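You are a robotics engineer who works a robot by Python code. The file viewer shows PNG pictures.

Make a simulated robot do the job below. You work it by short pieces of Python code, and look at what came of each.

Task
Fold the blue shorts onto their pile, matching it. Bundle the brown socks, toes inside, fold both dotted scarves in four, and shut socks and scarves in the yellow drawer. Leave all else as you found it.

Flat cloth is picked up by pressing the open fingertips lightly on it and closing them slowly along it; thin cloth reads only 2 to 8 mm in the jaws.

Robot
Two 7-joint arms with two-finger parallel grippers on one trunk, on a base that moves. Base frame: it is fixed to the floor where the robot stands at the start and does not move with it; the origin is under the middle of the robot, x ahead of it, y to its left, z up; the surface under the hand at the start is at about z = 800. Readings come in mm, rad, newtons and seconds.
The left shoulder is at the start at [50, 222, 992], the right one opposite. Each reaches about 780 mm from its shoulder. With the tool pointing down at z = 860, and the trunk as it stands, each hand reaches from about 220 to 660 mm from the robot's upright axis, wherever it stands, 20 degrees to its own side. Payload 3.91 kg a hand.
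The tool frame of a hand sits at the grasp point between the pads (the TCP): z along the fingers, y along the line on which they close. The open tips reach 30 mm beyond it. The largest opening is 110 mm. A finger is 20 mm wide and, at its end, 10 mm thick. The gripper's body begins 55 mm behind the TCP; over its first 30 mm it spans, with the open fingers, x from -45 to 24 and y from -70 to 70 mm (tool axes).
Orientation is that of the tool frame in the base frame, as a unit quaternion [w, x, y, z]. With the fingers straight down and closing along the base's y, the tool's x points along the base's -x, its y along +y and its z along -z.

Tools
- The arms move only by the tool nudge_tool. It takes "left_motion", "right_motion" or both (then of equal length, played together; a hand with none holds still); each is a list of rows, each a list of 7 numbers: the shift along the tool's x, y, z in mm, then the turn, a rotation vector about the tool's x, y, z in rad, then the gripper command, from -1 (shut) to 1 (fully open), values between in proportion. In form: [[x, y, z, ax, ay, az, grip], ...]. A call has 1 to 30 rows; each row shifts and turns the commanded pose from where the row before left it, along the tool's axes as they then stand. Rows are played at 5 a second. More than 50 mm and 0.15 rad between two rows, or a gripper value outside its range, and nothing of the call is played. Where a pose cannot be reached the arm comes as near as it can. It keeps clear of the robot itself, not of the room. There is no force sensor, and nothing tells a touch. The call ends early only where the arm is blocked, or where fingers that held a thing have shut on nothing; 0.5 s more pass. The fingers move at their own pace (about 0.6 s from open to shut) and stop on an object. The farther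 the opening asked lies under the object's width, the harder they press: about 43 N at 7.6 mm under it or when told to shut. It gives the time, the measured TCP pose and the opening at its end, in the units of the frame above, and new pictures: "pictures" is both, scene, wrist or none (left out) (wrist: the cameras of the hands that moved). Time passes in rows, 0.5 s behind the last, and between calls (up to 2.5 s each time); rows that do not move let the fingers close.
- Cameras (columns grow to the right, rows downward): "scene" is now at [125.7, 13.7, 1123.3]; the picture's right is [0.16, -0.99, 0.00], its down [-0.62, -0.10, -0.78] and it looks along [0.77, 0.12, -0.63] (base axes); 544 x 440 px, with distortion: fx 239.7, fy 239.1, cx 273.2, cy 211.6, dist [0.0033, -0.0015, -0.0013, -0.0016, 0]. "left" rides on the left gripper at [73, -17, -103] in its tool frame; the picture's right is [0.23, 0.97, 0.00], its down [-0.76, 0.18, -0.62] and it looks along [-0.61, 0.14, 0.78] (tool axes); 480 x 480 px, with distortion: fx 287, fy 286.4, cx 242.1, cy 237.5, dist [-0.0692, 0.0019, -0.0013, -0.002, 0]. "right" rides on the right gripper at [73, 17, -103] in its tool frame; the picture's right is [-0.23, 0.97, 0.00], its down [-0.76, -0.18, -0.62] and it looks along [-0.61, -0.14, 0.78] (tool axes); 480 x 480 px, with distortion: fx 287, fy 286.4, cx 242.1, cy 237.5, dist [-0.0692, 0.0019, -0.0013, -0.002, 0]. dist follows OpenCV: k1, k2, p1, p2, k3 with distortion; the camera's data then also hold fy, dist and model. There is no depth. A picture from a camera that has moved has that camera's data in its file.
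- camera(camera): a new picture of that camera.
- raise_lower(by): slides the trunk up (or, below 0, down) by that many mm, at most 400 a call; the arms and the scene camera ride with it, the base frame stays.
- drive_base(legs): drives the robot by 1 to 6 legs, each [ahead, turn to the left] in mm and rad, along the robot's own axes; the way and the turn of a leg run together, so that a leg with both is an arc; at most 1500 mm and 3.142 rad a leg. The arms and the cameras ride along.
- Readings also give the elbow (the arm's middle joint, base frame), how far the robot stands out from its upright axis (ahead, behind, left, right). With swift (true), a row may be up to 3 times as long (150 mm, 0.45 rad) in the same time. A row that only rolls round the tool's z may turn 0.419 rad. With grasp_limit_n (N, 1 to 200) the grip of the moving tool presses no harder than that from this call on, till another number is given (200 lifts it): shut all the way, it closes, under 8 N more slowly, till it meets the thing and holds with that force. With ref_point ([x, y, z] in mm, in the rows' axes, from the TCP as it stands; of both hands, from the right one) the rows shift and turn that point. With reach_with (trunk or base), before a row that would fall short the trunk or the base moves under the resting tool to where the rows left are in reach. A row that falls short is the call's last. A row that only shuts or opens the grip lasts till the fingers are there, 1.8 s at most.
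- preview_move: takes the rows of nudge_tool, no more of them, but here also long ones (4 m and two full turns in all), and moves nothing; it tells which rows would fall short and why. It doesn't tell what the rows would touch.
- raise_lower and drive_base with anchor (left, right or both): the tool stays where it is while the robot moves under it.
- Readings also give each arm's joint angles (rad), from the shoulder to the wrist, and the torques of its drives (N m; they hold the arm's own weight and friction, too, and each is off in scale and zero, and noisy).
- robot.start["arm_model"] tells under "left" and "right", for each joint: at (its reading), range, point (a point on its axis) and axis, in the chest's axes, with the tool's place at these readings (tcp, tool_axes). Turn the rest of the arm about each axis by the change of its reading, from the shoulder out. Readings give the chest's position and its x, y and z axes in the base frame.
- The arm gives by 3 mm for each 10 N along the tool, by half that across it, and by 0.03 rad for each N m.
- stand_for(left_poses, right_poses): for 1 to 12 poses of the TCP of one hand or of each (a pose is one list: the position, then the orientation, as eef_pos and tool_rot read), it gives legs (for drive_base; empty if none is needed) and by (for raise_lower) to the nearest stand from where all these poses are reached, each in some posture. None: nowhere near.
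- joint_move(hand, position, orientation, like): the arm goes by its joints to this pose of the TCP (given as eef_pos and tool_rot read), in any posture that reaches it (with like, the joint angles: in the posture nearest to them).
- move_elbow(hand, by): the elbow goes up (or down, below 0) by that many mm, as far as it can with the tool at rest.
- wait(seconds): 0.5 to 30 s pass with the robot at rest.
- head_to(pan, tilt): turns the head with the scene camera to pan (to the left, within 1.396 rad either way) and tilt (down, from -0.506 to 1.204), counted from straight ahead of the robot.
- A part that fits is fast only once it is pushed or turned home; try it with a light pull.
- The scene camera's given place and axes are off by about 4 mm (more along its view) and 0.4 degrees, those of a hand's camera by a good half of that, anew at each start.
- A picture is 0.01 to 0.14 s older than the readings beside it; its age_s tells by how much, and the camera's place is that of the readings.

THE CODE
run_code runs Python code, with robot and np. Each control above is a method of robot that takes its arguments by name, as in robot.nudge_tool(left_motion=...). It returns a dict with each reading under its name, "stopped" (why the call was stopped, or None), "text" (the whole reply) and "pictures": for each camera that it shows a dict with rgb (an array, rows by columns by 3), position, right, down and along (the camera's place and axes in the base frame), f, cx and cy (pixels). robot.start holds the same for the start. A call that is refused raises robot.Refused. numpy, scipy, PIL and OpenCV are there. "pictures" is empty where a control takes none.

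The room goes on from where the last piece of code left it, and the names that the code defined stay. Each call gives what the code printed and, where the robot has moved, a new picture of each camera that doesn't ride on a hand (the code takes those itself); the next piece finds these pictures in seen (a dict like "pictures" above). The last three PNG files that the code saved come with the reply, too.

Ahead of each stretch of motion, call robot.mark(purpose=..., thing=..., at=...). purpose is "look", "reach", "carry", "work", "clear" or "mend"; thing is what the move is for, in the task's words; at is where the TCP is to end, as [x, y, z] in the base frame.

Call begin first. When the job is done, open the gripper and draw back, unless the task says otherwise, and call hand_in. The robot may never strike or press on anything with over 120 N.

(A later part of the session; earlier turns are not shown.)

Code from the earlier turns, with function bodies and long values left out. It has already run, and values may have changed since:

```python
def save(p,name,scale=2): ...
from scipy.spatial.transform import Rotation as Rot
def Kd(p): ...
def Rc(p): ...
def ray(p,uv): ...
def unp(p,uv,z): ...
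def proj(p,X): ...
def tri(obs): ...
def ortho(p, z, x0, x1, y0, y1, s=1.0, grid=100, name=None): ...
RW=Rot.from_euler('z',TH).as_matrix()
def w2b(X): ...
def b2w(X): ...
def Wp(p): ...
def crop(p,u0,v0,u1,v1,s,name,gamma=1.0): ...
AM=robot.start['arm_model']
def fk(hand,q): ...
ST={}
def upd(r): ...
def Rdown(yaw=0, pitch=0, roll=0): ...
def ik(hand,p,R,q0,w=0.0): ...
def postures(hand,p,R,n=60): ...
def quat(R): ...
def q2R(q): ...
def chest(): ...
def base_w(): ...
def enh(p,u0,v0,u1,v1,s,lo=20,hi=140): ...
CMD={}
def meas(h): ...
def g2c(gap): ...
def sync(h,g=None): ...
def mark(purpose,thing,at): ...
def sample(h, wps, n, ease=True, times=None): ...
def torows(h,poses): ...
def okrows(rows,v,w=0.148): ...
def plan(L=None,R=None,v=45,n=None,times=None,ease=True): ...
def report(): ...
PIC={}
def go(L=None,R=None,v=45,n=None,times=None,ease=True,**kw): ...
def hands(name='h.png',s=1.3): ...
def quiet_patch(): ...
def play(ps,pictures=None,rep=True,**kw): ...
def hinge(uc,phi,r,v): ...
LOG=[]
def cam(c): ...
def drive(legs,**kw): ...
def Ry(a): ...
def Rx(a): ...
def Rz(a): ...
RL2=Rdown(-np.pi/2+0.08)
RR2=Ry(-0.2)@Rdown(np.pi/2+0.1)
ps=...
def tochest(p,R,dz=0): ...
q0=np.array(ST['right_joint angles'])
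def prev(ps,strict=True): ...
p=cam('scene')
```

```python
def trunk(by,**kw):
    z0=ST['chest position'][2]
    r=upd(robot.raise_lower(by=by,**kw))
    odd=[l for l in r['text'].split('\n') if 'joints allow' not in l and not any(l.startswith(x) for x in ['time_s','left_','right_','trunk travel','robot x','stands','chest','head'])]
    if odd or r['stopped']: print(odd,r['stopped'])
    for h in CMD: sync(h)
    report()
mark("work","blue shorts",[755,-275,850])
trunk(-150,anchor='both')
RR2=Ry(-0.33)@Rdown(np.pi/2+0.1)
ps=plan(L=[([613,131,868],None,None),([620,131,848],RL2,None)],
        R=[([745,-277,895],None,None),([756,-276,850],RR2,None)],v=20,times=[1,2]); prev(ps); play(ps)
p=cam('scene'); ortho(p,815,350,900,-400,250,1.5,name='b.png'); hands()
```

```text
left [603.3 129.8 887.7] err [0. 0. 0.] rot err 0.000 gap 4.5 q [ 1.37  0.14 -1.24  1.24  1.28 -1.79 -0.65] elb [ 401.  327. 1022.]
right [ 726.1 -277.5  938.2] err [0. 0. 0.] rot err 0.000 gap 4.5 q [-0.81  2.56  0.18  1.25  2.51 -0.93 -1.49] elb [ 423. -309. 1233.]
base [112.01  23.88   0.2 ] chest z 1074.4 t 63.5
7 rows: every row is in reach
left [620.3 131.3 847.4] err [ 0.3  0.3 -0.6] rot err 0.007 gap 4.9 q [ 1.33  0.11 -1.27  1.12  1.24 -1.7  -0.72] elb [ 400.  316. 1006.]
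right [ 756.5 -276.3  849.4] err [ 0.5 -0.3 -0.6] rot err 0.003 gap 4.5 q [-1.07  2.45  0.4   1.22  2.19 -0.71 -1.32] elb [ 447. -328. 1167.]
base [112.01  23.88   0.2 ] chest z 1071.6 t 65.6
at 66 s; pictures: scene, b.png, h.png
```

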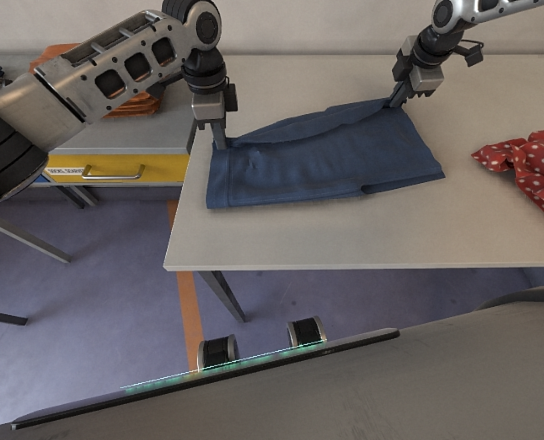

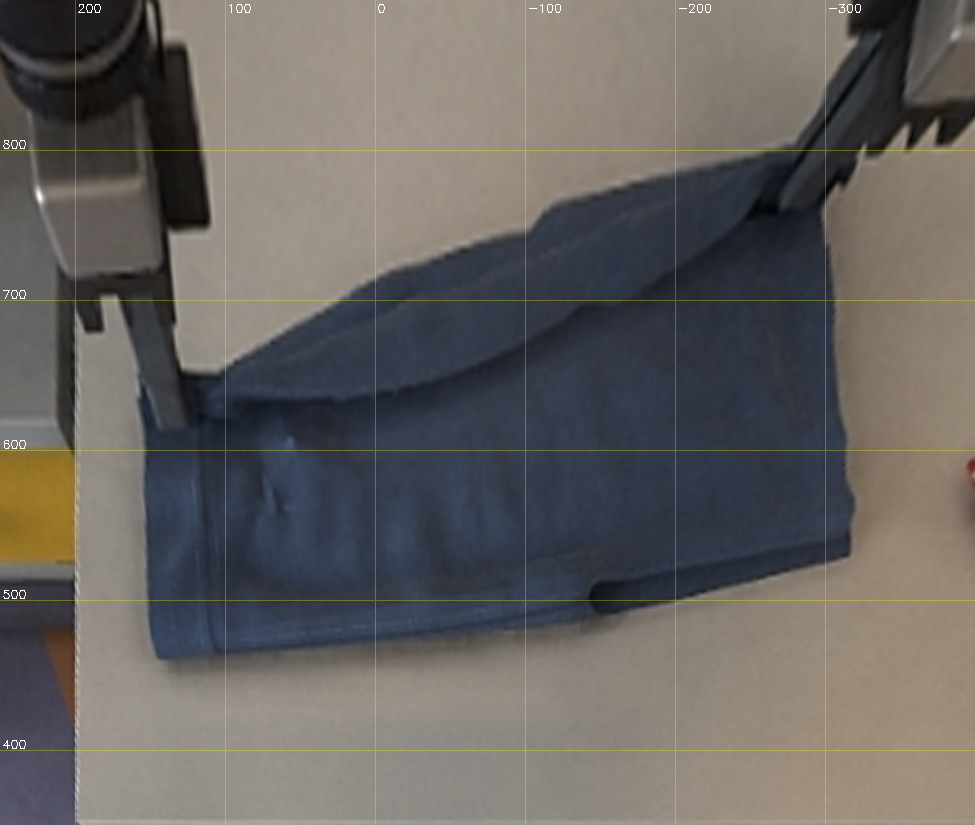

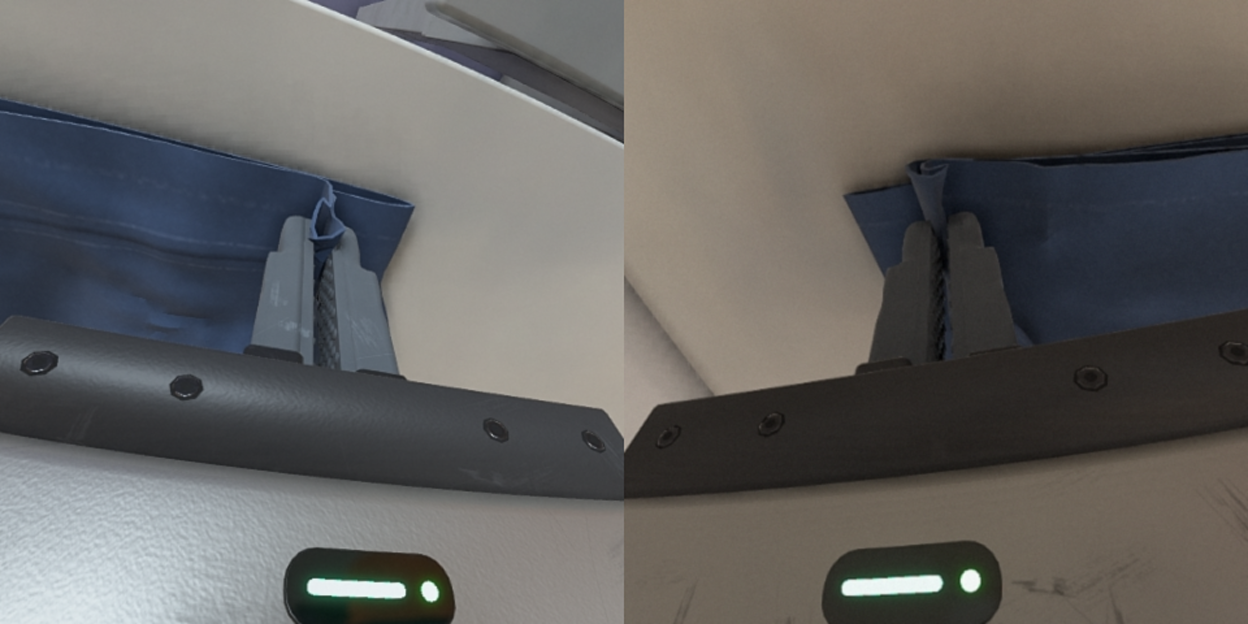

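```python
mark("clear","blue shorts",[815,-272,890])
ps=plan(L=[([640,132,850],None,44),([672,134,853],Ry(-0.1)@RL2,None),([690,135,885],Ry(-0.25)@RL2,None)],
        R=[([772,-275,858],Ry(-0.40)@Rdown(np.pi/2+0.1),44),([803,-272,862],Ry(-0.55)@Rdown(np.pi/2+0.1),None),([815,-272,895],Ry(-0.68)@Rdown(np.pi/2+0.1),None)],n=12,times=[1,2,2.8]); prev(ps); play(ps)
p=cam('scene'); ortho(p,815,350,900,-400,250,1.5,name='b.png'); hands()
```

```text
12 rows: every row is in reach
left [689.8 135.5 883.9] err [-0.2  0.5 -1.1] rot err 0.004 gap 43.8 q [ 1.41  0.05 -1.26  0.96  1.11 -1.52 -0.82] elb [ 409.  301. 1031.]
right [ 815.5 -272.   894.6] err [ 0.5  0.  -0.4] rot err 0.002 gap 44.4 q [-1.03  2.48  0.36  1.22  1.96 -0.39 -1.09] elb [ 446. -322. 1178.]
base [112.01  23.88   0.2 ] chest z 1072.2 t 68.7
at 69 s; pictures: scene, b.png, h.png
```

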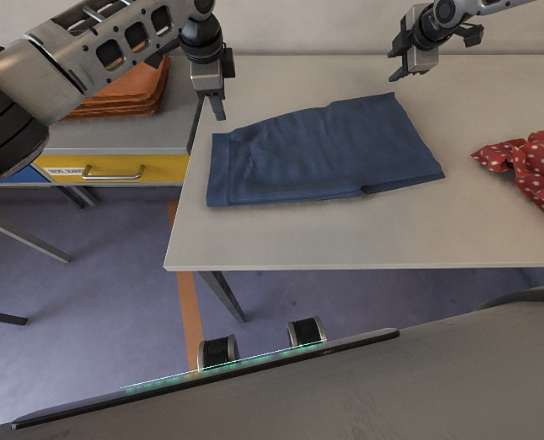

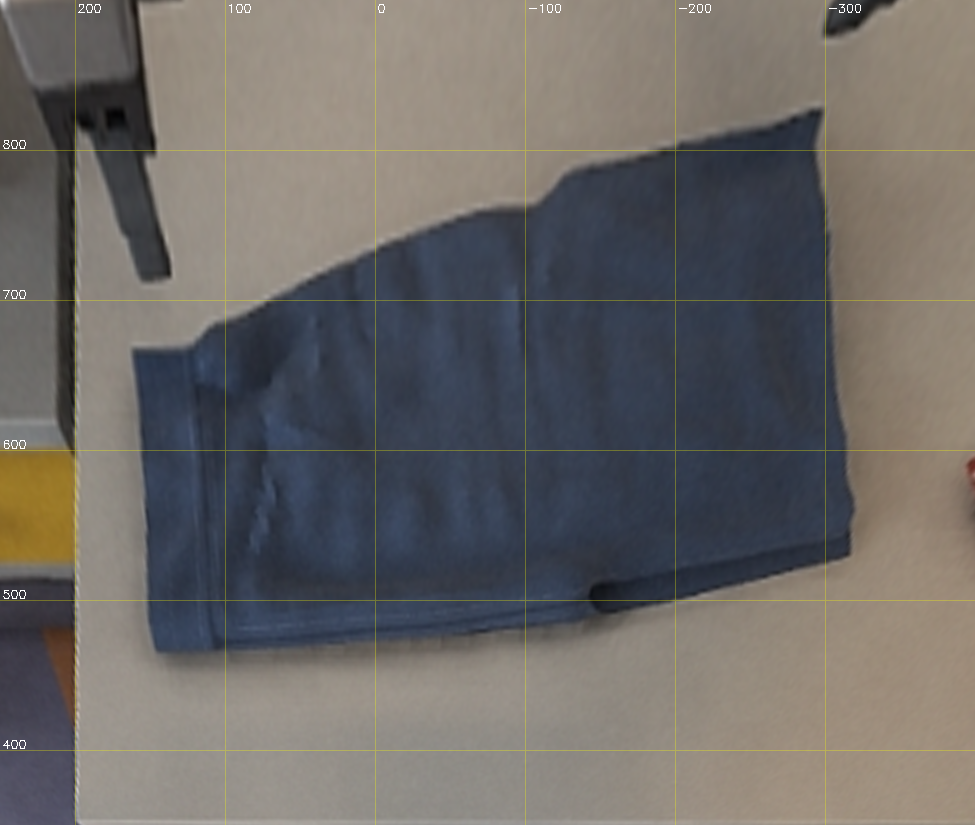

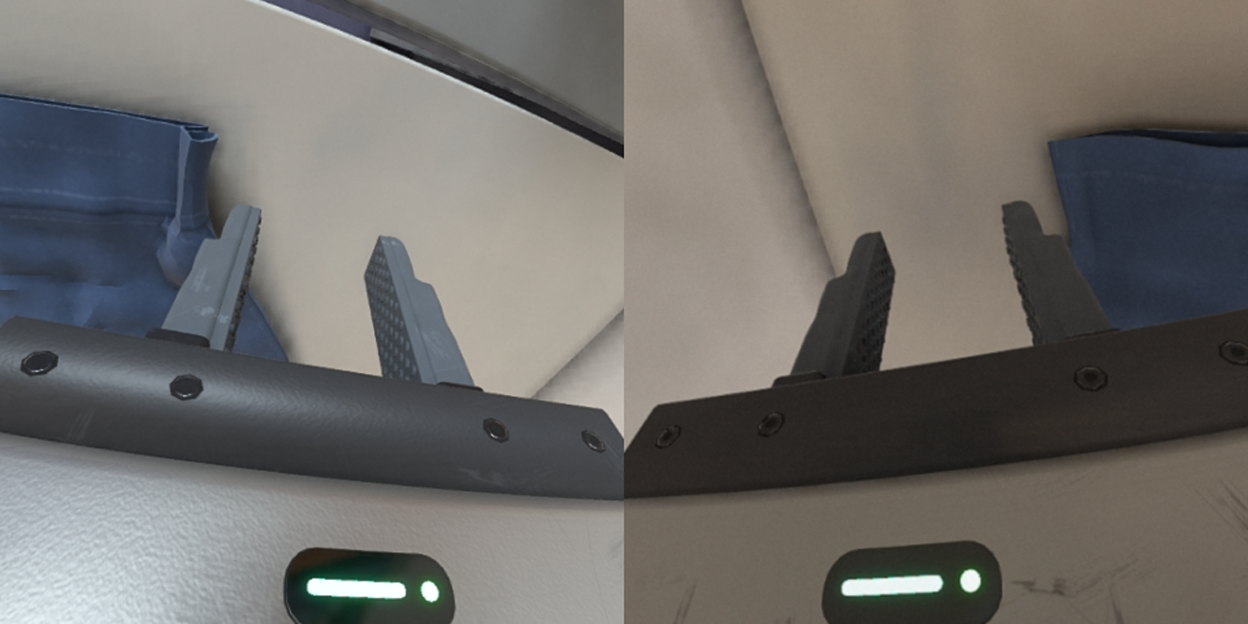

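```python
def tochest2(p,R,b,cz):
    Rb=Rz(b[2]); return Rb.T@(np.array(p,float)-[b[0],b[1],cz]), Rb.T@R
def track(h,poses,b,cz,q0,verbose=True):
    rg=np.array(AM[h]['range']); q=np.array(q0,float); out=[]
    for p,R in poses:
        q,e,er=ik(h,*tochest2(p,R,b,cz),q); out.append(q)
        pts=fk(h,q)[2]@Rz(b[2]).T+[b[0],b[1],cz]
        if verbose: print(h,np.round(p),q,'m %.2f'%np.min(np.r_[q-rg[:,0],rg[:,1]-q]),'e %.1f %.2f'%(e,er),'elb',pts[3].round(),'wr',pts[5].round())
    return out
b=[112,24,0.8]
for h,u,yaw,q0 in [('left',487,0.08,[1.0,0.4,-1.2,1.3,1.1,-1.5,0]),('right',640,np.pi+0.08,[1.0,0.7,-1.3,1.7,1.1,-1.5,-1.4])]:
    R0=Rdown(yaw)
    qs=track(h,[([u,140,930],R0),([u,140,835],R0),([u,140,1000],Rx(0.3)@R0),([u,170,1150],Rx(0.6)@R0),([u,230,1310],Rx(0.9)@R0)],b,1232,q0)
    b2=[380,720,0.8]; u2=u+195
    track(h,[([u2,930,1310],Rx(0.9)@R0),([u2,1000,1300],Rx(0.9)@R0),([u2,860,1200],Rx(0.7)@R0),([u2,760,1100],Rx(0.5)@R0),([u2,900,1050],Rx(0.2)@R0),([u2,1015,880],Rx(0.)@R0),([u2,1070,890],Rx(0.2)@R0)],b2,1232,qs[-1])
```

```text
left [487 140 930] [ 1.04 -0.38 -1.37  1.12  0.95 -1.69  0.69] m 0.02 e 0.0 0.00 elb [ 243.  292. 1098.] wr [ 487.  140. 1120.]
left [487 140 835] [ 0.95 -0.38 -1.57  0.94  0.96 -1.4   0.65] m 0.02 e 1.5 0.03 elb [ 233.  282. 1076.] wr [ 481.  143. 1025.]
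left [ 487  140 1000] [ 1.39 -0.38 -1.57  1.29  1.18 -1.69  0.92] m 0.02 e 6.9 0.13 elb [ 264.  314. 1183.] wr [ 464.  106. 1185.]
left [ 487  170 1150] [ 1.92 -0.38 -1.57  1.32  1.5  -1.79  0.89] m 0.02 e 10.7 0.20 elb [ 256.  306. 1324.] wr [ 452.   93. 1318.]
left [ 487  230 1310] [ 2.28 -0.38 -1.57  1.11  1.47 -1.98  0.52] m 0.02 e 9.4 0.17 elb [ 223.  271. 1406.] wr [ 450.   96. 1434.]
left [ 682  930 1310] [ 2.5  -0.31 -1.73  1.32  1.82 -1.99  0.66] m 0.02 e 0.0 0.00 elb [ 452.  954. 1452.] wr [ 682.  781. 1428.]
left [ 682 1000 1300] [ 2.44 -0.16 -1.82  1.43  1.74 -1.9   0.6 ] m 0.10 e 0.0 0.00 elb [ 437. 1001. 1451.] wr [ 682.  851. 1418.]
left [ 682  860 1200] [ 2.18 -0.38 -1.57  1.46  1.76 -1.93  1.02] m 0.02 e 3.7 0.06 elb [ 502.  979. 1385.] wr [ 672.  748. 1351.]
left [ 682  760 1100] [ 1.92 -0.38 -1.57  1.64  1.68 -1.54  1.26] m 0.02 e 18.4 0.35 elb [ 524. 1002. 1324.] wr [ 645.  742. 1287.]
left [ 682  900 1050] [ 1.79 -0.13 -1.75  1.64  1.66 -1.52  1.02] m 0.27 e 0.0 0.00 elb [ 496. 1076. 1293.] wr [ 682.  862. 1236.]
left [ 682 1015  880] [ 1.44  0.13 -1.96  1.43  1.49 -1.16  0.63] m 0.53 e 0.0 0.00 elb [ 447. 1135. 1187.] wr [ 682. 1015. 1070.]
left [ 682 1070  890] [ 1.51  0.13 -2.03  1.42  1.39 -1.21  0.66] m 0.53 e 0.0 0.00 elb [ 447. 1138. 1206.] wr [ 682. 1032. 1076.]
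right [640 140 930] [ 1.04  0.97 -1.22  1.67  1.27 -1.5  -1.77] m 0.50 e 0.0 0.00 elb [ 587. -143. 1145.] wr [ 640.  140. 1120.]
right [640 140 835] [ 0.9   0.88 -1.28  1.49  1.17 -1.3  -1.82] m 0.71 e 0.0 0.00 elb [ 576. -128. 1110.] wr [ 640.  140. 1025.]
right [ 640  140 1000] [ 1.03  1.18 -1.08  1.86  1.42 -1.32 -1.8 ] m 0.65 e 0.0 0.00 elb [ 580. -198. 1173.] wr [ 640.   84. 1182.]
right [ 640  170 1150] [ 1.22  1.2  -0.88  1.88  1.64 -1.35 -1.78] m 0.63 e 0.0 0.00 elb [ 584. -200. 1202.] wr [ 640.   63. 1307.]
right [ 640  230 1310] [ 1.51  0.97 -0.79  1.66  1.67 -1.4  -1.71] m 0.61 e 0.0 0.00 elb [ 602. -131. 1236.] wr [ 640.   81. 1428.]
right [ 835  930 1310] [ 1.53  0.97 -0.8   1.9   1.63 -1.39 -1.46] m 0.61 e 0.0 0.00 elb [ 870.  566. 1239.] wr [ 835.  781. 1428.]
right [ 835 1000 1300] [ 1.56  0.77 -0.9   1.75  1.5  -1.34 -1.45] m 0.66 e 0.0 0.00 elb [ 871.  626. 1241.] wr [ 835.  851. 1418.]
right [ 835  860 1200] [ 1.37  1.29 -0.91  2.14  1.71 -1.3  -1.54] m 0.37 e 0.0 0.00 elb [ 845.  476. 1224.] wr [ 835.  738. 1345.]
right [ 835  760 1100] [ 1.23  1.68 -1.1   2.32  1.75 -1.14 -1.78] m 0.20 e 0.0 0.00 elb [ 781.  386. 1245.] wr [ 835.  669. 1267.]
right [ 835  900 1050] [ 1.38  0.94 -1.32  1.92  1.46 -1.5  -1.46] m 0.51 e 0.0 0.00 elb [ 870.  578. 1201.] wr [ 835.  862. 1236.]
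right [ 835 1015  880] [ 1.21  0.36 -1.52  1.13  1.3  -1.37 -1.63] m 0.64 e 0.0 0.00 elb [ 823.  734. 1133.] wr [ 835. 1015. 1070.]
right [ 835 1070  890] [ 1.21  0.29 -1.46  1.04  1.27 -1.2  -1.66] m 0.70 e 0.0 0.00 elb [ 812.  750. 1131.] wr [ 835. 1032. 1076.]
at 69 s; pictures: none, as the robot has not moved
```

```python
def armpts(h,q,b,cz):
    p,R,pts=fk(h,q); T=lambda X:(np.array(X)@Rz(b[2]).T+[b[0],b[1],cz])
    seg=lambda a,c,r,n:[(a+(c-a)*t,r) for t in np.linspace(0,1,n)]
    L=seg(pts[1],pts[3],60,8)+seg(pts[3],pts[5],45,10)+seg(pts[5],p-R[:,2]*100,48,4)
    L+=[(p+R@np.array([-10,y,-75]),38) for y in (-40,0,40)]+[(p+R@np.array([80,(-17 if h=='left' else 17),-112]),30)]
    return T([a for a,r in L]),np.array([r for a,r in L])
def clear(ql,qr,b,cz):
    A,ra=armpts('left',ql,b,cz);B,rb=armpts('right',qr,b,cz)
    return (np.linalg.norm(A[:,None]-B[None],axis=2)-ra[:,None]-rb[None]).min()
for hd,b2 in [(0.45,[380,780,0.35])]:
  b=[112,24,hd]; Q={}
  for h,u,yaw,q0 in [('left',487,0.08,[1.0,0.4,-1.2,1.3,1.1,-1.5,0]),('right',640,np.pi+0.08,[1.0,0.7,-1.3,1.7,1.1,-1.5,-1.4])]:
    R0=Rdown(yaw)
    qs=track(h,[([u,140,930],R0),([u,140,835],R0),([u,140,1000],Rx(0.2)@R0),([u,170,1150],Rx(0.4)@R0),([u,230,1310],Rx(0.6)@R0)],b,1232,q0)
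    u2=u+195
    qs2=track(h,[([u2,930,1310],Rx(0.6)@R0),([u2,1000,1300],Rx(0.6)@R0),([u2,860,1200],Rx(0.4)@R0),([u2,770,1100],Rx(0.2)@R0),([u2,900,1050],Rx(0.)@R0),([u2,1015,880],Rx(0.)@R0),([u2,1070,890],Rx(0.2)@R0)],b2,1232,qs[-1])
    Q[h]=(qs,qs2)
  print([round(clear(a,c,b,1232)) for a,c in zip(Q['left'][0],Q['right'][0])],[round(clear(a,c,b2,1232)) for a,c in zip(Q['left'][1],Q['right'][1])])
```

```text
left [487 140 930] [ 0.96  0.02 -1.23  1.51  0.92 -1.8   0.93] m 0.21 e 0.0 0.00 elb [ 289.  343. 1066.] wr [ 487.  140. 1120.]
left [487 140 835] [ 0.84  0.01 -1.33  1.33  0.82 -1.57  0.85] m 0.42 e 0.0 0.00 elb [ 270.  330. 1038.] wr [ 487.  140. 1025.]
left [ 487  140 1000] [ 1.18 -0.06 -1.3   1.52  1.04 -1.99  1.06] m 0.02 e 0.0 0.00 elb [ 324.  332. 1124.] wr [ 487.  102. 1186.]
left [ 487  170 1150] [ 1.8  -0.05 -1.51  1.47  1.6  -1.99  1.11] m 0.02 e 0.0 0.00 elb [ 335.  340. 1301.] wr [ 487.   96. 1325.]
left [ 487  230 1310] [ 2.38 -0.05 -1.84  1.23  1.95 -1.99  0.7 ] m 0.02 e 0.0 0.00 elb [ 264.  305. 1442.] wr [ 487.  123. 1467.]
left [ 682  930 1310] [ 2.53  0.04 -1.8   1.56  2.2  -1.99  1.02] m 0.02 e 0.0 0.00 elb [ 516. 1059. 1474.] wr [ 682.  823. 1467.]
left [ 682 1000 1300] [ 2.52  0.24 -1.87  1.7   2.1  -1.96  0.95] m 0.05 e 0.0 0.00 elb [ 499. 1115. 1467.] wr [ 682.  893. 1457.]
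left [ 682  860 1200] [ 2.37 -0.07 -1.8   1.67  2.22 -1.66  1.27] m 0.33 e 0.0 0.00 elb [ 562. 1040. 1440.] wr [ 682.  786. 1375.]
left [ 682  770 1100] [ 2.19 -0.28 -1.84  1.62  2.15 -1.36  1.43] m 0.12 e 0.0 0.00 elb [ 603.  990. 1390.] wr [ 682.  732. 1286.]
left [ 682  900 1050] [ 2.09  0.21 -2.03  2.01  1.93 -1.08  1.32] m 0.50 e 0.0 0.00 elb [ 580. 1137. 1370.] wr [ 682.  900. 1240.]
left [ 682 1015  880] [ 1.76  0.38 -2.4   1.92  1.48 -0.8   1.22] m 0.17 e 0.0 0.00 elb [ 579. 1194. 1271.] wr [ 682. 1015. 1070.]
left [ 682 1070  890] [ 1.84  0.38 -2.48  1.93  1.43 -0.91  1.25] m 0.08 e 0.0 0.00 elb [ 575. 1193. 1291.] wr [ 682. 1032. 1076.]
right [640 140 930] [ 1.19  0.4  -1.31  1.25  1.2  -1.56 -1.97] m 0.45 e 0.0 0.00 elb [ 533. -128. 1131.] wr [ 640.  140. 1120.]
right [640 140 835] [ 1.06  0.32 -1.36  1.04  1.13 -1.36 -2.05] m 0.65 e 0.0 0.00 elb [ 514. -111. 1094.] wr [ 640.  140. 1025.]
right [ 640  140 1000] [ 1.22  0.53 -1.18  1.44  1.3  -1.53 -1.94] m 0.47 e 0.0 0.00 elb [ 540. -166. 1148.] wr [ 640.  102. 1186.]
right [ 640  170 1150] [ 1.43  0.49 -1.02  1.42  1.46 -1.63 -1.9 ] m 0.37 e 0.0 0.00 elb [ 551. -150. 1204.] wr [ 640.   96. 1325.]
right [ 640  230 1310] [ 1.74  0.25 -0.92  1.02  1.54 -1.67 -1.95] m 0.34 e 0.0 0.00 elb [ 537.  -83. 1292.] wr [ 640.  123. 1467.]
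right [ 835  930 1310] [ 1.68  0.32 -0.88  1.42  1.62 -1.7  -1.71] m 0.31 e 0.0 0.00 elb [ 798.  610. 1275.] wr [ 835.  823. 1467.]
right [ 835 1000 1300] [ 1.71  0.14 -0.95  1.22  1.55 -1.62 -1.75] m 0.39 e 0.0 0.00 elb [ 786.  666. 1285.] wr [ 835.  893. 1457.]
right [ 835  860 1200] [ 1.49  0.56 -0.98  1.72  1.61 -1.73 -1.71] m 0.28 e 0.0 0.00 elb [ 798.  544. 1223.] wr [ 835.  786. 1375.]
right [ 835  770 1100] [ 1.32  0.82 -1.07  1.93  1.55 -1.73 -1.8 ] m 0.28 e 0.0 0.00 elb [ 773.  469. 1187.] wr [ 835.  732. 1286.]
right [ 835  900 1050] [ 1.38  0.3  -1.29  1.5   1.37 -1.78 -1.72] m 0.22 e 0.0 0.00 elb [ 796.  620. 1183.] wr [ 835.  900. 1240.]
right [ 835 1015  880] [ 1.19 -0.19 -1.46  0.7   1.19 -1.4  -1.97] m 0.21 e 0.1 0.00 elb [ 729.  752. 1127.] wr [ 835. 1015. 1070.]
right [ 835 1070  890] [ 1.19 -0.3  -1.4   0.53  1.22 -1.22 -2.06] m 0.10 e 0.0 0.00 elb [ 711.  778. 1133.] wr [ 835. 1032. 1076.]
[49, 45, 51, 53, 50] [57, 57, 57, 56, 57, 49, 45]
at 69 s; pictures: none, as the robot has not moved
```

```python
def jmove(h,p,R,like):
    q,e,er=ik(h,*tochest(p,R),np.array(like,float)); print('like',q,round(e,1))
    r=upd(robot.joint_move(hand=h,position=[float(x) for x in w2b(p)],orientation=[float(x) for x in quat(RW@R)],like=[float(x) for x in q]))
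    if r['stopped']: print(r['stopped'])
    CMD[h][0]=np.array(p,float);CMD[h][1]=R
def head(pan,tilt):
    r=upd(robot.head_to(pan=pan,tilt=tilt)); PIC['scene']=Wp(r['pictures']['scene']); LOG.append(('scene',PIC['scene'])); return PIC['scene']
mark("reach","blue shorts",[640,145,900])
trunk(160)
drive([[0,0.3]])
p=head(0.0,0.8); save(p,'a.png'); crop(p,60,80,260,220,5,'b.png',0.7)
```

```text
left [ 690.   135.3 1043.1] err [0. 0. 0.] rot err 0.000 gap 43.8 q [ 1.42  0.05 -1.28  0.96  1.13 -1.51 -0.81] elb [ 409.  301. 1192.]
right [ 815.2 -272.  1053.1] err [0. 0. 0.] rot err 0.000 gap 44.4 q [-1.04  2.47  0.38  1.22  1.93 -0.4  -1.07] elb [ 446. -324. 1336.]
base [112.01  23.88   0.2 ] chest z 1232.3 t 71.2
left [ 629.7  302.4 1043.3] err [-2.2  9.3  0.2] rot err 0.009 gap 43.8 q [ 1.42  0.05 -1.28  0.96  1.13 -1.51 -0.81] elb [ 311.  377. 1192.]
right [ 871.   -49.7 1054.3] err [ 1.4 11.   1.2] rot err 0.008 gap 44.4 q [-1.04  2.47  0.38  1.22  1.93 -0.41 -1.08] elb [ 533. -209. 1336.]
base [110.82  19.48   0.49] chest z 1232.3 t 72.7
at 74 s; pictures: scene, a.png, b.png
```

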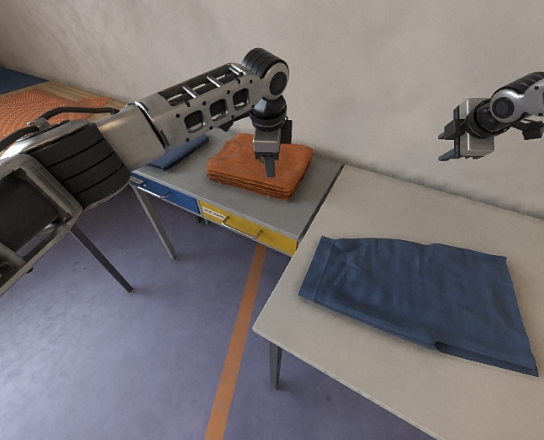

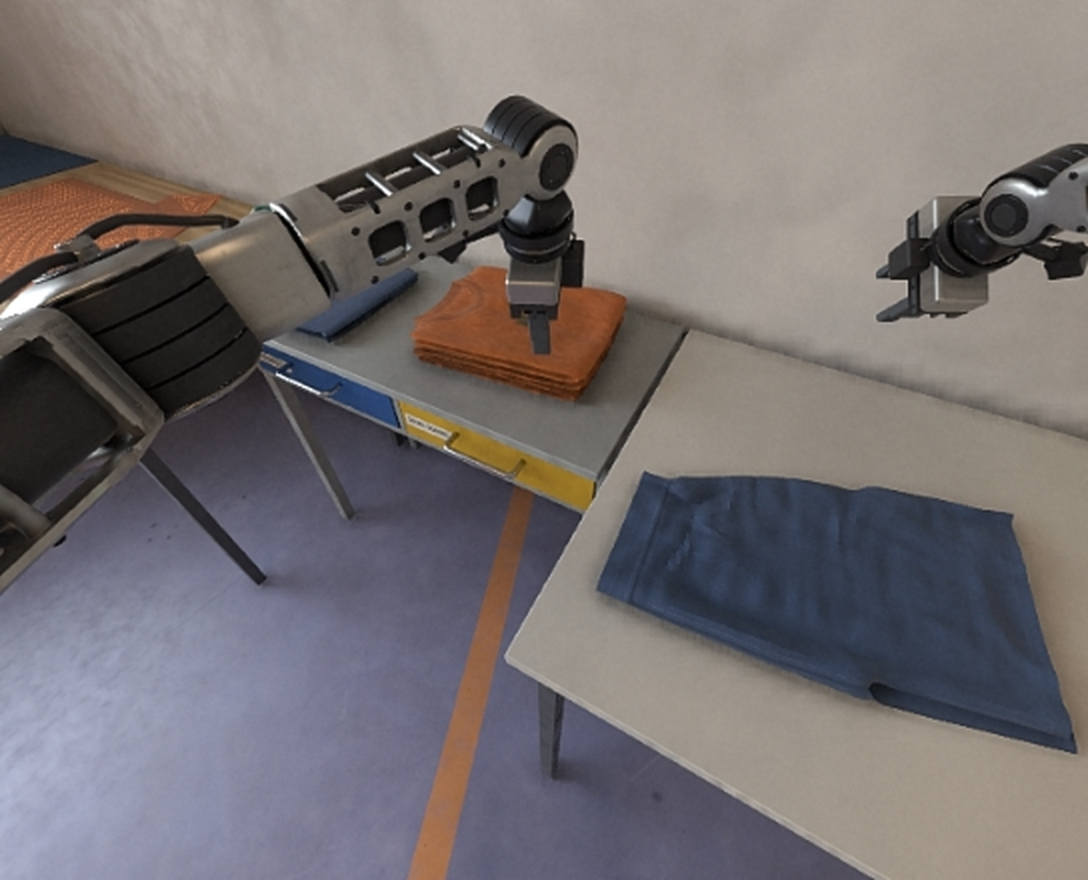

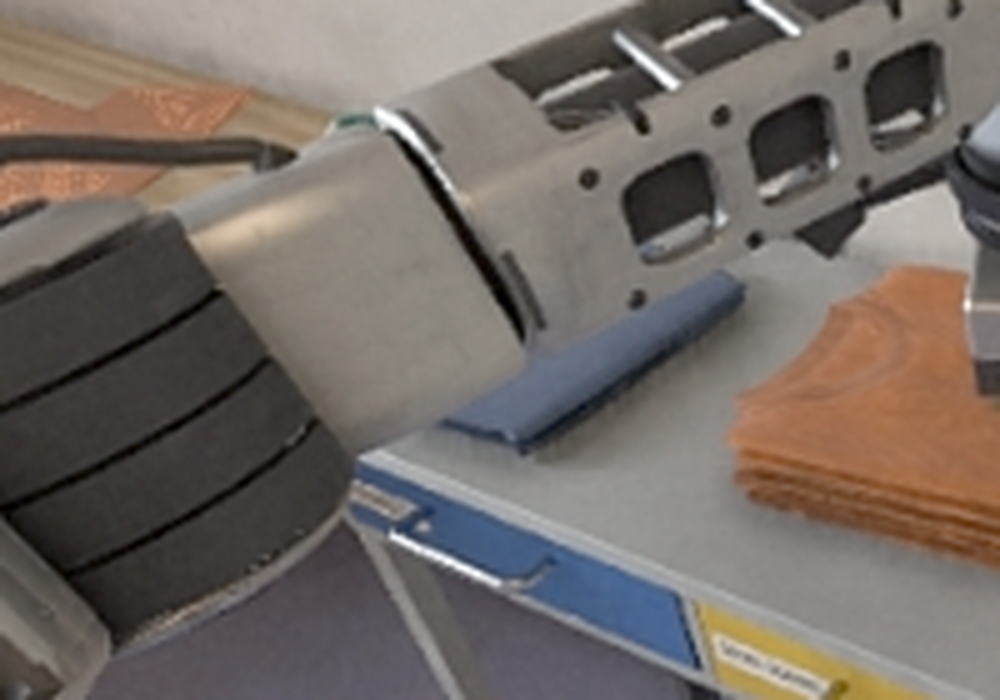

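```python
def drive(legs,**kw):
    r=upd(robot.drive_base(legs=[[float(a),float(b)] for a,b in legs],**kw))
    odd=[l for l in r['text'].split('\n') if 'joints allow' not in l and not any(l.startswith(x) for x in ['time_s','left_','right_','trunk travel','robot x','stands','chest','head'])]
    if odd or r['stopped']: print(odd,r['stopped'])
    for h in CMD: sync(h)
    for c,p in r['pictures'].items(): PIC[c]=Wp(p); LOG.append((c,PIC[c]))
    report(); return r
for h in CMD: sync(h)
ortho(PIC['scene'],812,300,900,-400,300,1.4,name='a.png')
RLw=Rdown(0.08); RRw=Rdown(np.pi+0.08)
jmove('right',[680,30,980],Rdown(np.pi-0.3),[1.1,0.5,-1.25,1.3,1.2,-1.55,-1.7])
report()
ps=plan(L=[([500,170,930],RLw,60),([490,142,880],None,None)],R=[([650,120,920],RRw,60),([642,152,880],None,None)],times=[3,4]); prev(ps); play(ps)
hands(); save(cam('scene'),'b.png')
```

```text
like [ 1.17  0.77 -1.17  1.47  1.27 -1.66 -1.72] 0.0
left [ 629.5  302.8 1043.3] err [0.  0.  0.1] rot err 0.000 gap 43.8 q [ 1.42  0.05 -1.28  0.96  1.13 -1.52 -0.81] elb [ 311.  377. 1192.]
right [679.6  30.2 980.1] err [-0.4  0.2  0.1] rot err 0.007 gap 44.4 q [ 1.15  0.76 -1.13  1.46  1.26 -1.68 -1.73] elb [ 537. -220. 1146.]
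base [110.89  19.6    0.49] chest z 1232.1 t 78.5
14 rows: every row is in reach
left [490.1 142.1 880. ] err [0.1 0.1 0. ] rot err 0.005 gap 59.8 q [ 0.93 -0.02 -1.32  1.36  0.89 -1.65  0.85] elb [ 273.  333. 1059.]
right [641.7 152.1 879.8] err [-0.3  0.1 -0.2] rot err 0.007 gap 58.4 q [ 1.08  0.37 -1.26  1.14  1.11 -1.48 -2.  ] elb [ 525. -110. 1104.]
base [110.89  19.6    0.49] chest z 1232.8 t 81.8
at 82 s; pictures: scene, a.png, h.png, b.png
```

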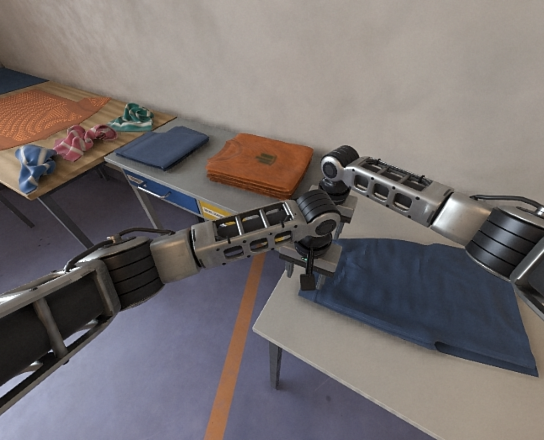

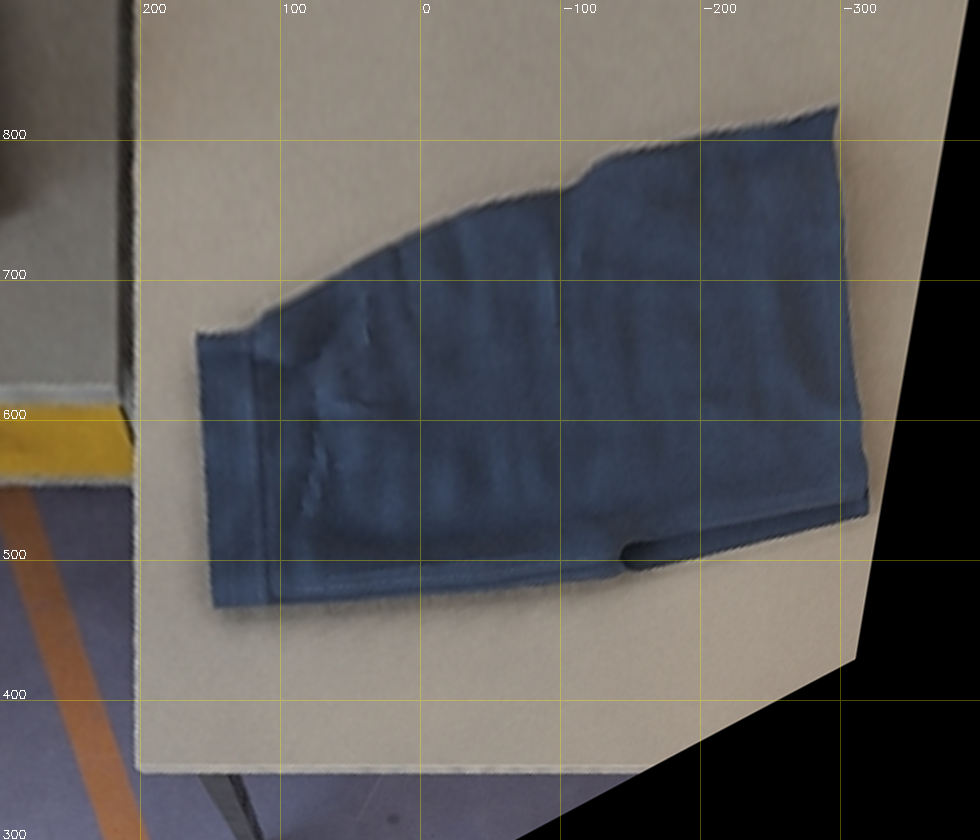

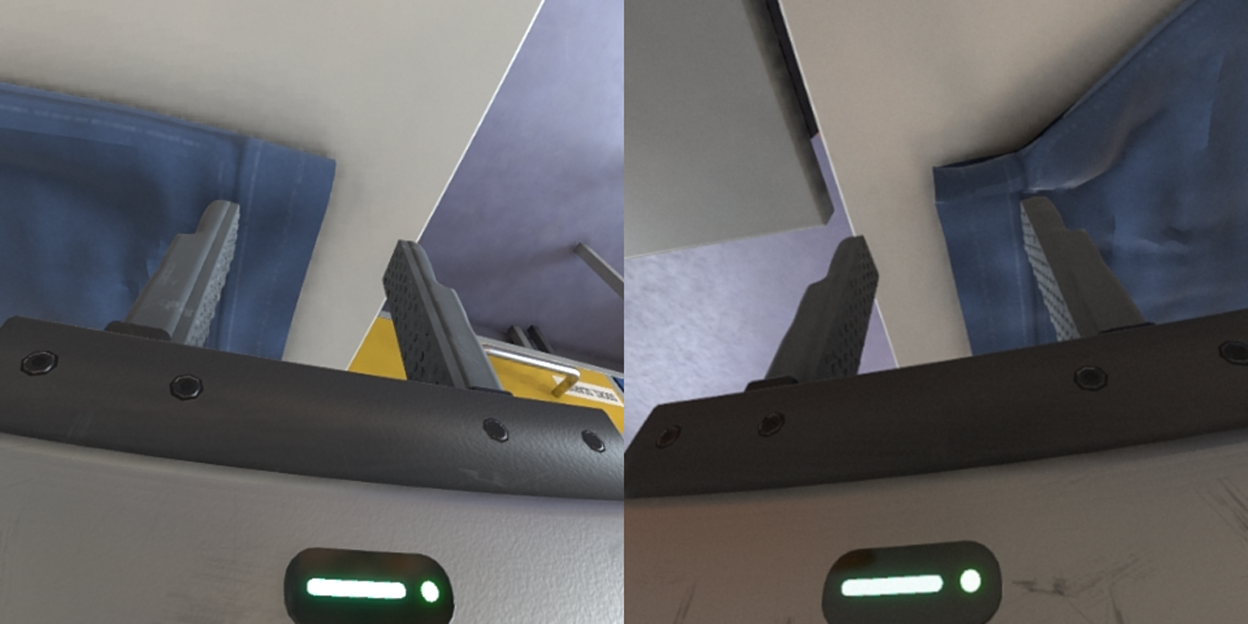

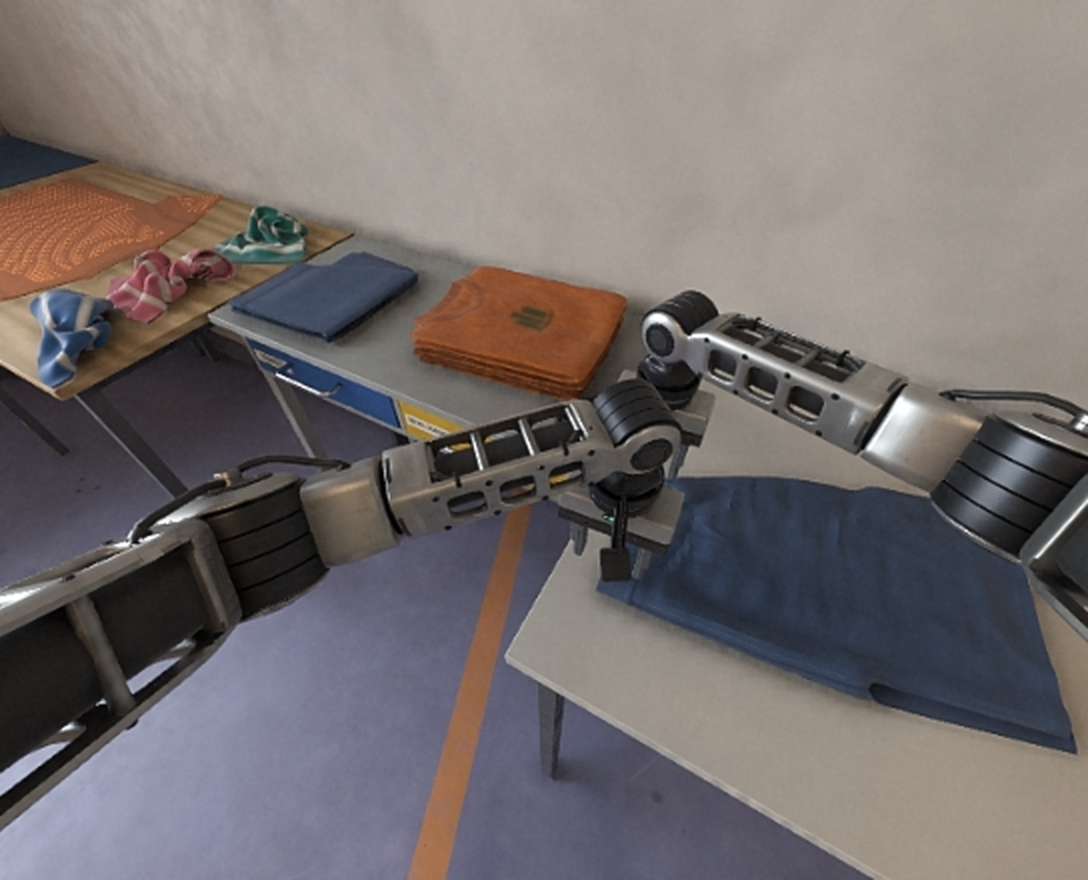

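```python
print(unp(PIC['left'],[(258,123),(218,275)],812), unp(PIC['right'],[(239,130),(241,157),(268,272)],812))
Pp=PIC['scene']
def pinch(L=None,R=None,z=832,n=8):
    # press lightly and close slowly; L,R: xy of the pinch
    a={}
    for k,h,xy in (('L','left',L),('R','right',R)):
        if xy is not None: a[k]=[([xy[0],xy[1],z+12],None,None),([xy[0],xy[1],z],None,None)]
    go(**a,v=14,times=[2,3],rep=False)
    print({h:(meas(h)[0]-CMD[h][0]).round(1) for h in CMD})
def closeup(hs,n=8,dz=0.8):
    a={k:[(CMD[h][0]+[0,0,dz],None,0)] for k,h in (('L','left'),('R','right')) if h in hs}
    go(**a,n=n,ease=False)
pinch(L=(490,136),R=(630,146),z=833.5)
hands()
```

```text
[[464.79 143.14 812.  ]
 [594.25 152.67 812.  ]] [[662.61 150.65 812.  ]
 [645.82 152.12 812.  ]
 [541.9  145.46 812.  ]]
{'left': array([ 0.2, -0.3,  2.9]), 'right': array([0.3, 0.7, 2.8])}
at 83 s; pictures: scene, h.png
```

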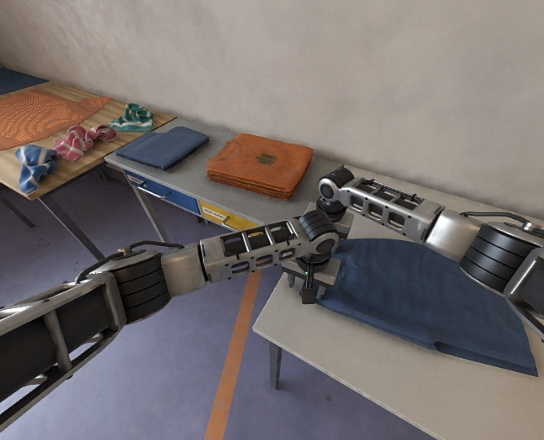

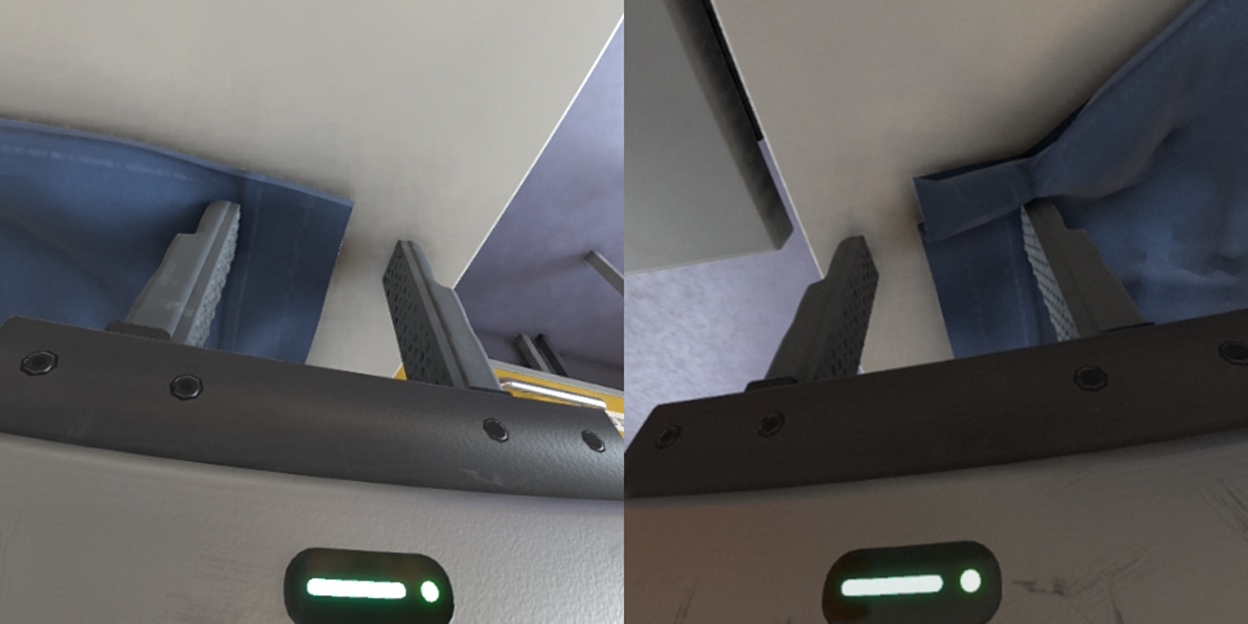

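```python
def tipto(tip,R): return np.array(tip,float)-30*R[:,2]
def wp(tip,R,g): return (tipto(tip,R),R,g)
L=[wp([490,134,802],Rx(-0.09)@RLw,56),wp([490,134,801.5],Rx(-0.14)@RLw,36),wp([490,134,801.5],Rx(-0.16)@RLw,0)]
R=[wp([630,143,802],Rx(-0.09)@RRw,56),wp([630,143,801.5],Rx(-0.14)@RRw,36),wp([630,143,801.5],Rx(-0.16)@RRw,0)]
go(L=L,R=R,n=10,times=[2,5,10],ease=False)
hands()
```

```text
left [490.6 136.7 835.5] err [ 0.6 -2.1  4.4] rot err 0.011 gap 8.8 q [ 0.85  0.02 -1.3   1.28  0.94 -1.46  0.74] elb [ 255.  335. 1039.]
right [629.3 150.4 836.6] err [-0.7  2.6  5.5] rot err 0.007 gap 9.8 q [ 1.06  0.24 -1.33  0.94  1.05 -1.51 -2.02] elb [ 511.  -73. 1092.]
base [110.8   19.58   0.49] chest z 1231.9 t 85.7
at 86 s; pictures: scene, h.png
```

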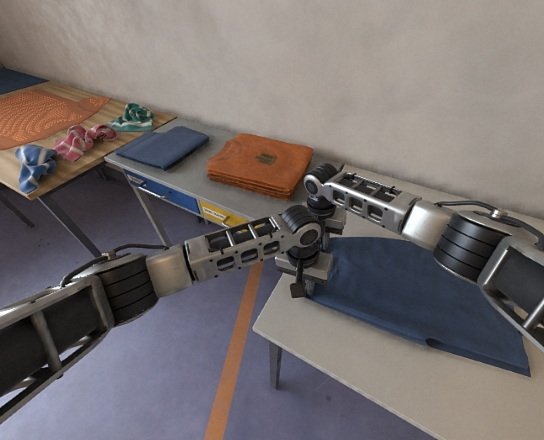

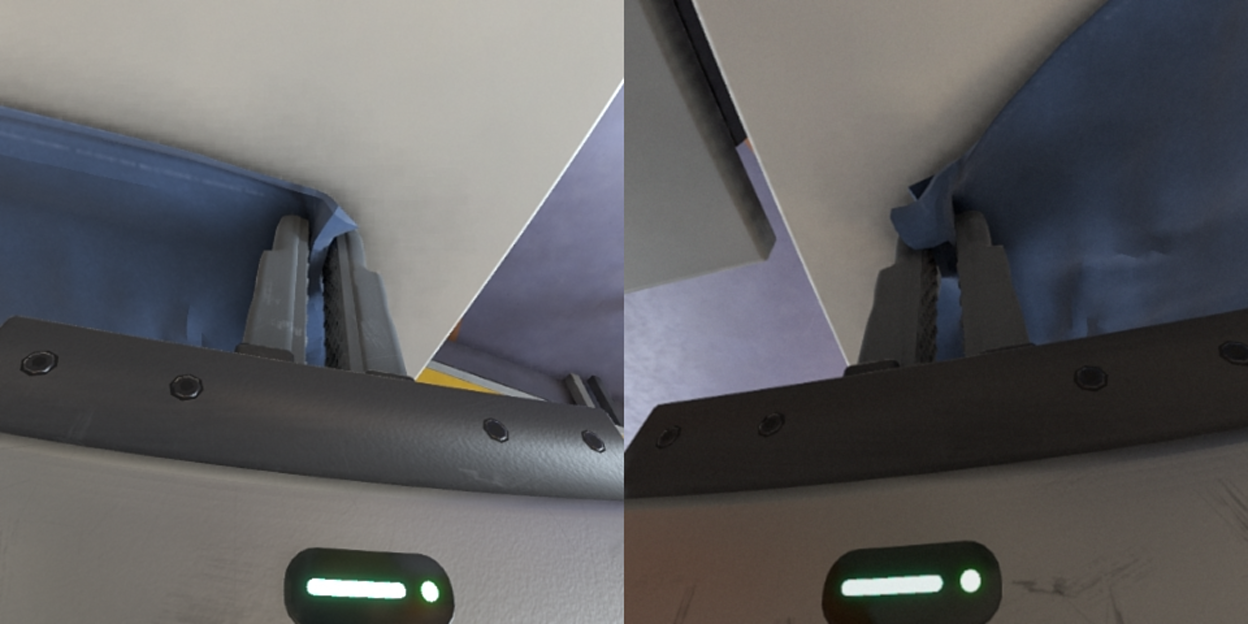

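```python
mark("carry","blue shorts",[630,140,1000])
go(L=[([490,130,880],RLw,None),([490,125,1000],Rx(0.15)@RLw,None)],R=[([630,141,880],RRw,None),([630,136,1000],Rx(0.15)@RRw,None)],v=30)
hands(); p=cam('scene'); crop(p,250,130,544,400,4,'a.png',0.8)
```

```text
left [ 489.5  125.1 1000.2] err [-0.5  0.1  0.2] rot err 0.002 gap 7.7 q [ 1.29 -0.1  -1.42  1.45  1.19 -1.83  1.08] elb [ 323.  331. 1155.]
right [ 630.   136.2 1000.4] err [0.  0.2 0.4] rot err 0.004 gap 8.8 q [ 1.18  0.56 -1.13  1.51  1.26 -1.62 -1.89] elb [ 543. -162. 1141.]
base [110.8   19.58   0.49] chest z 1232.9 t 87.8
at 88 s; pictures: scene, h.png, a.png
```

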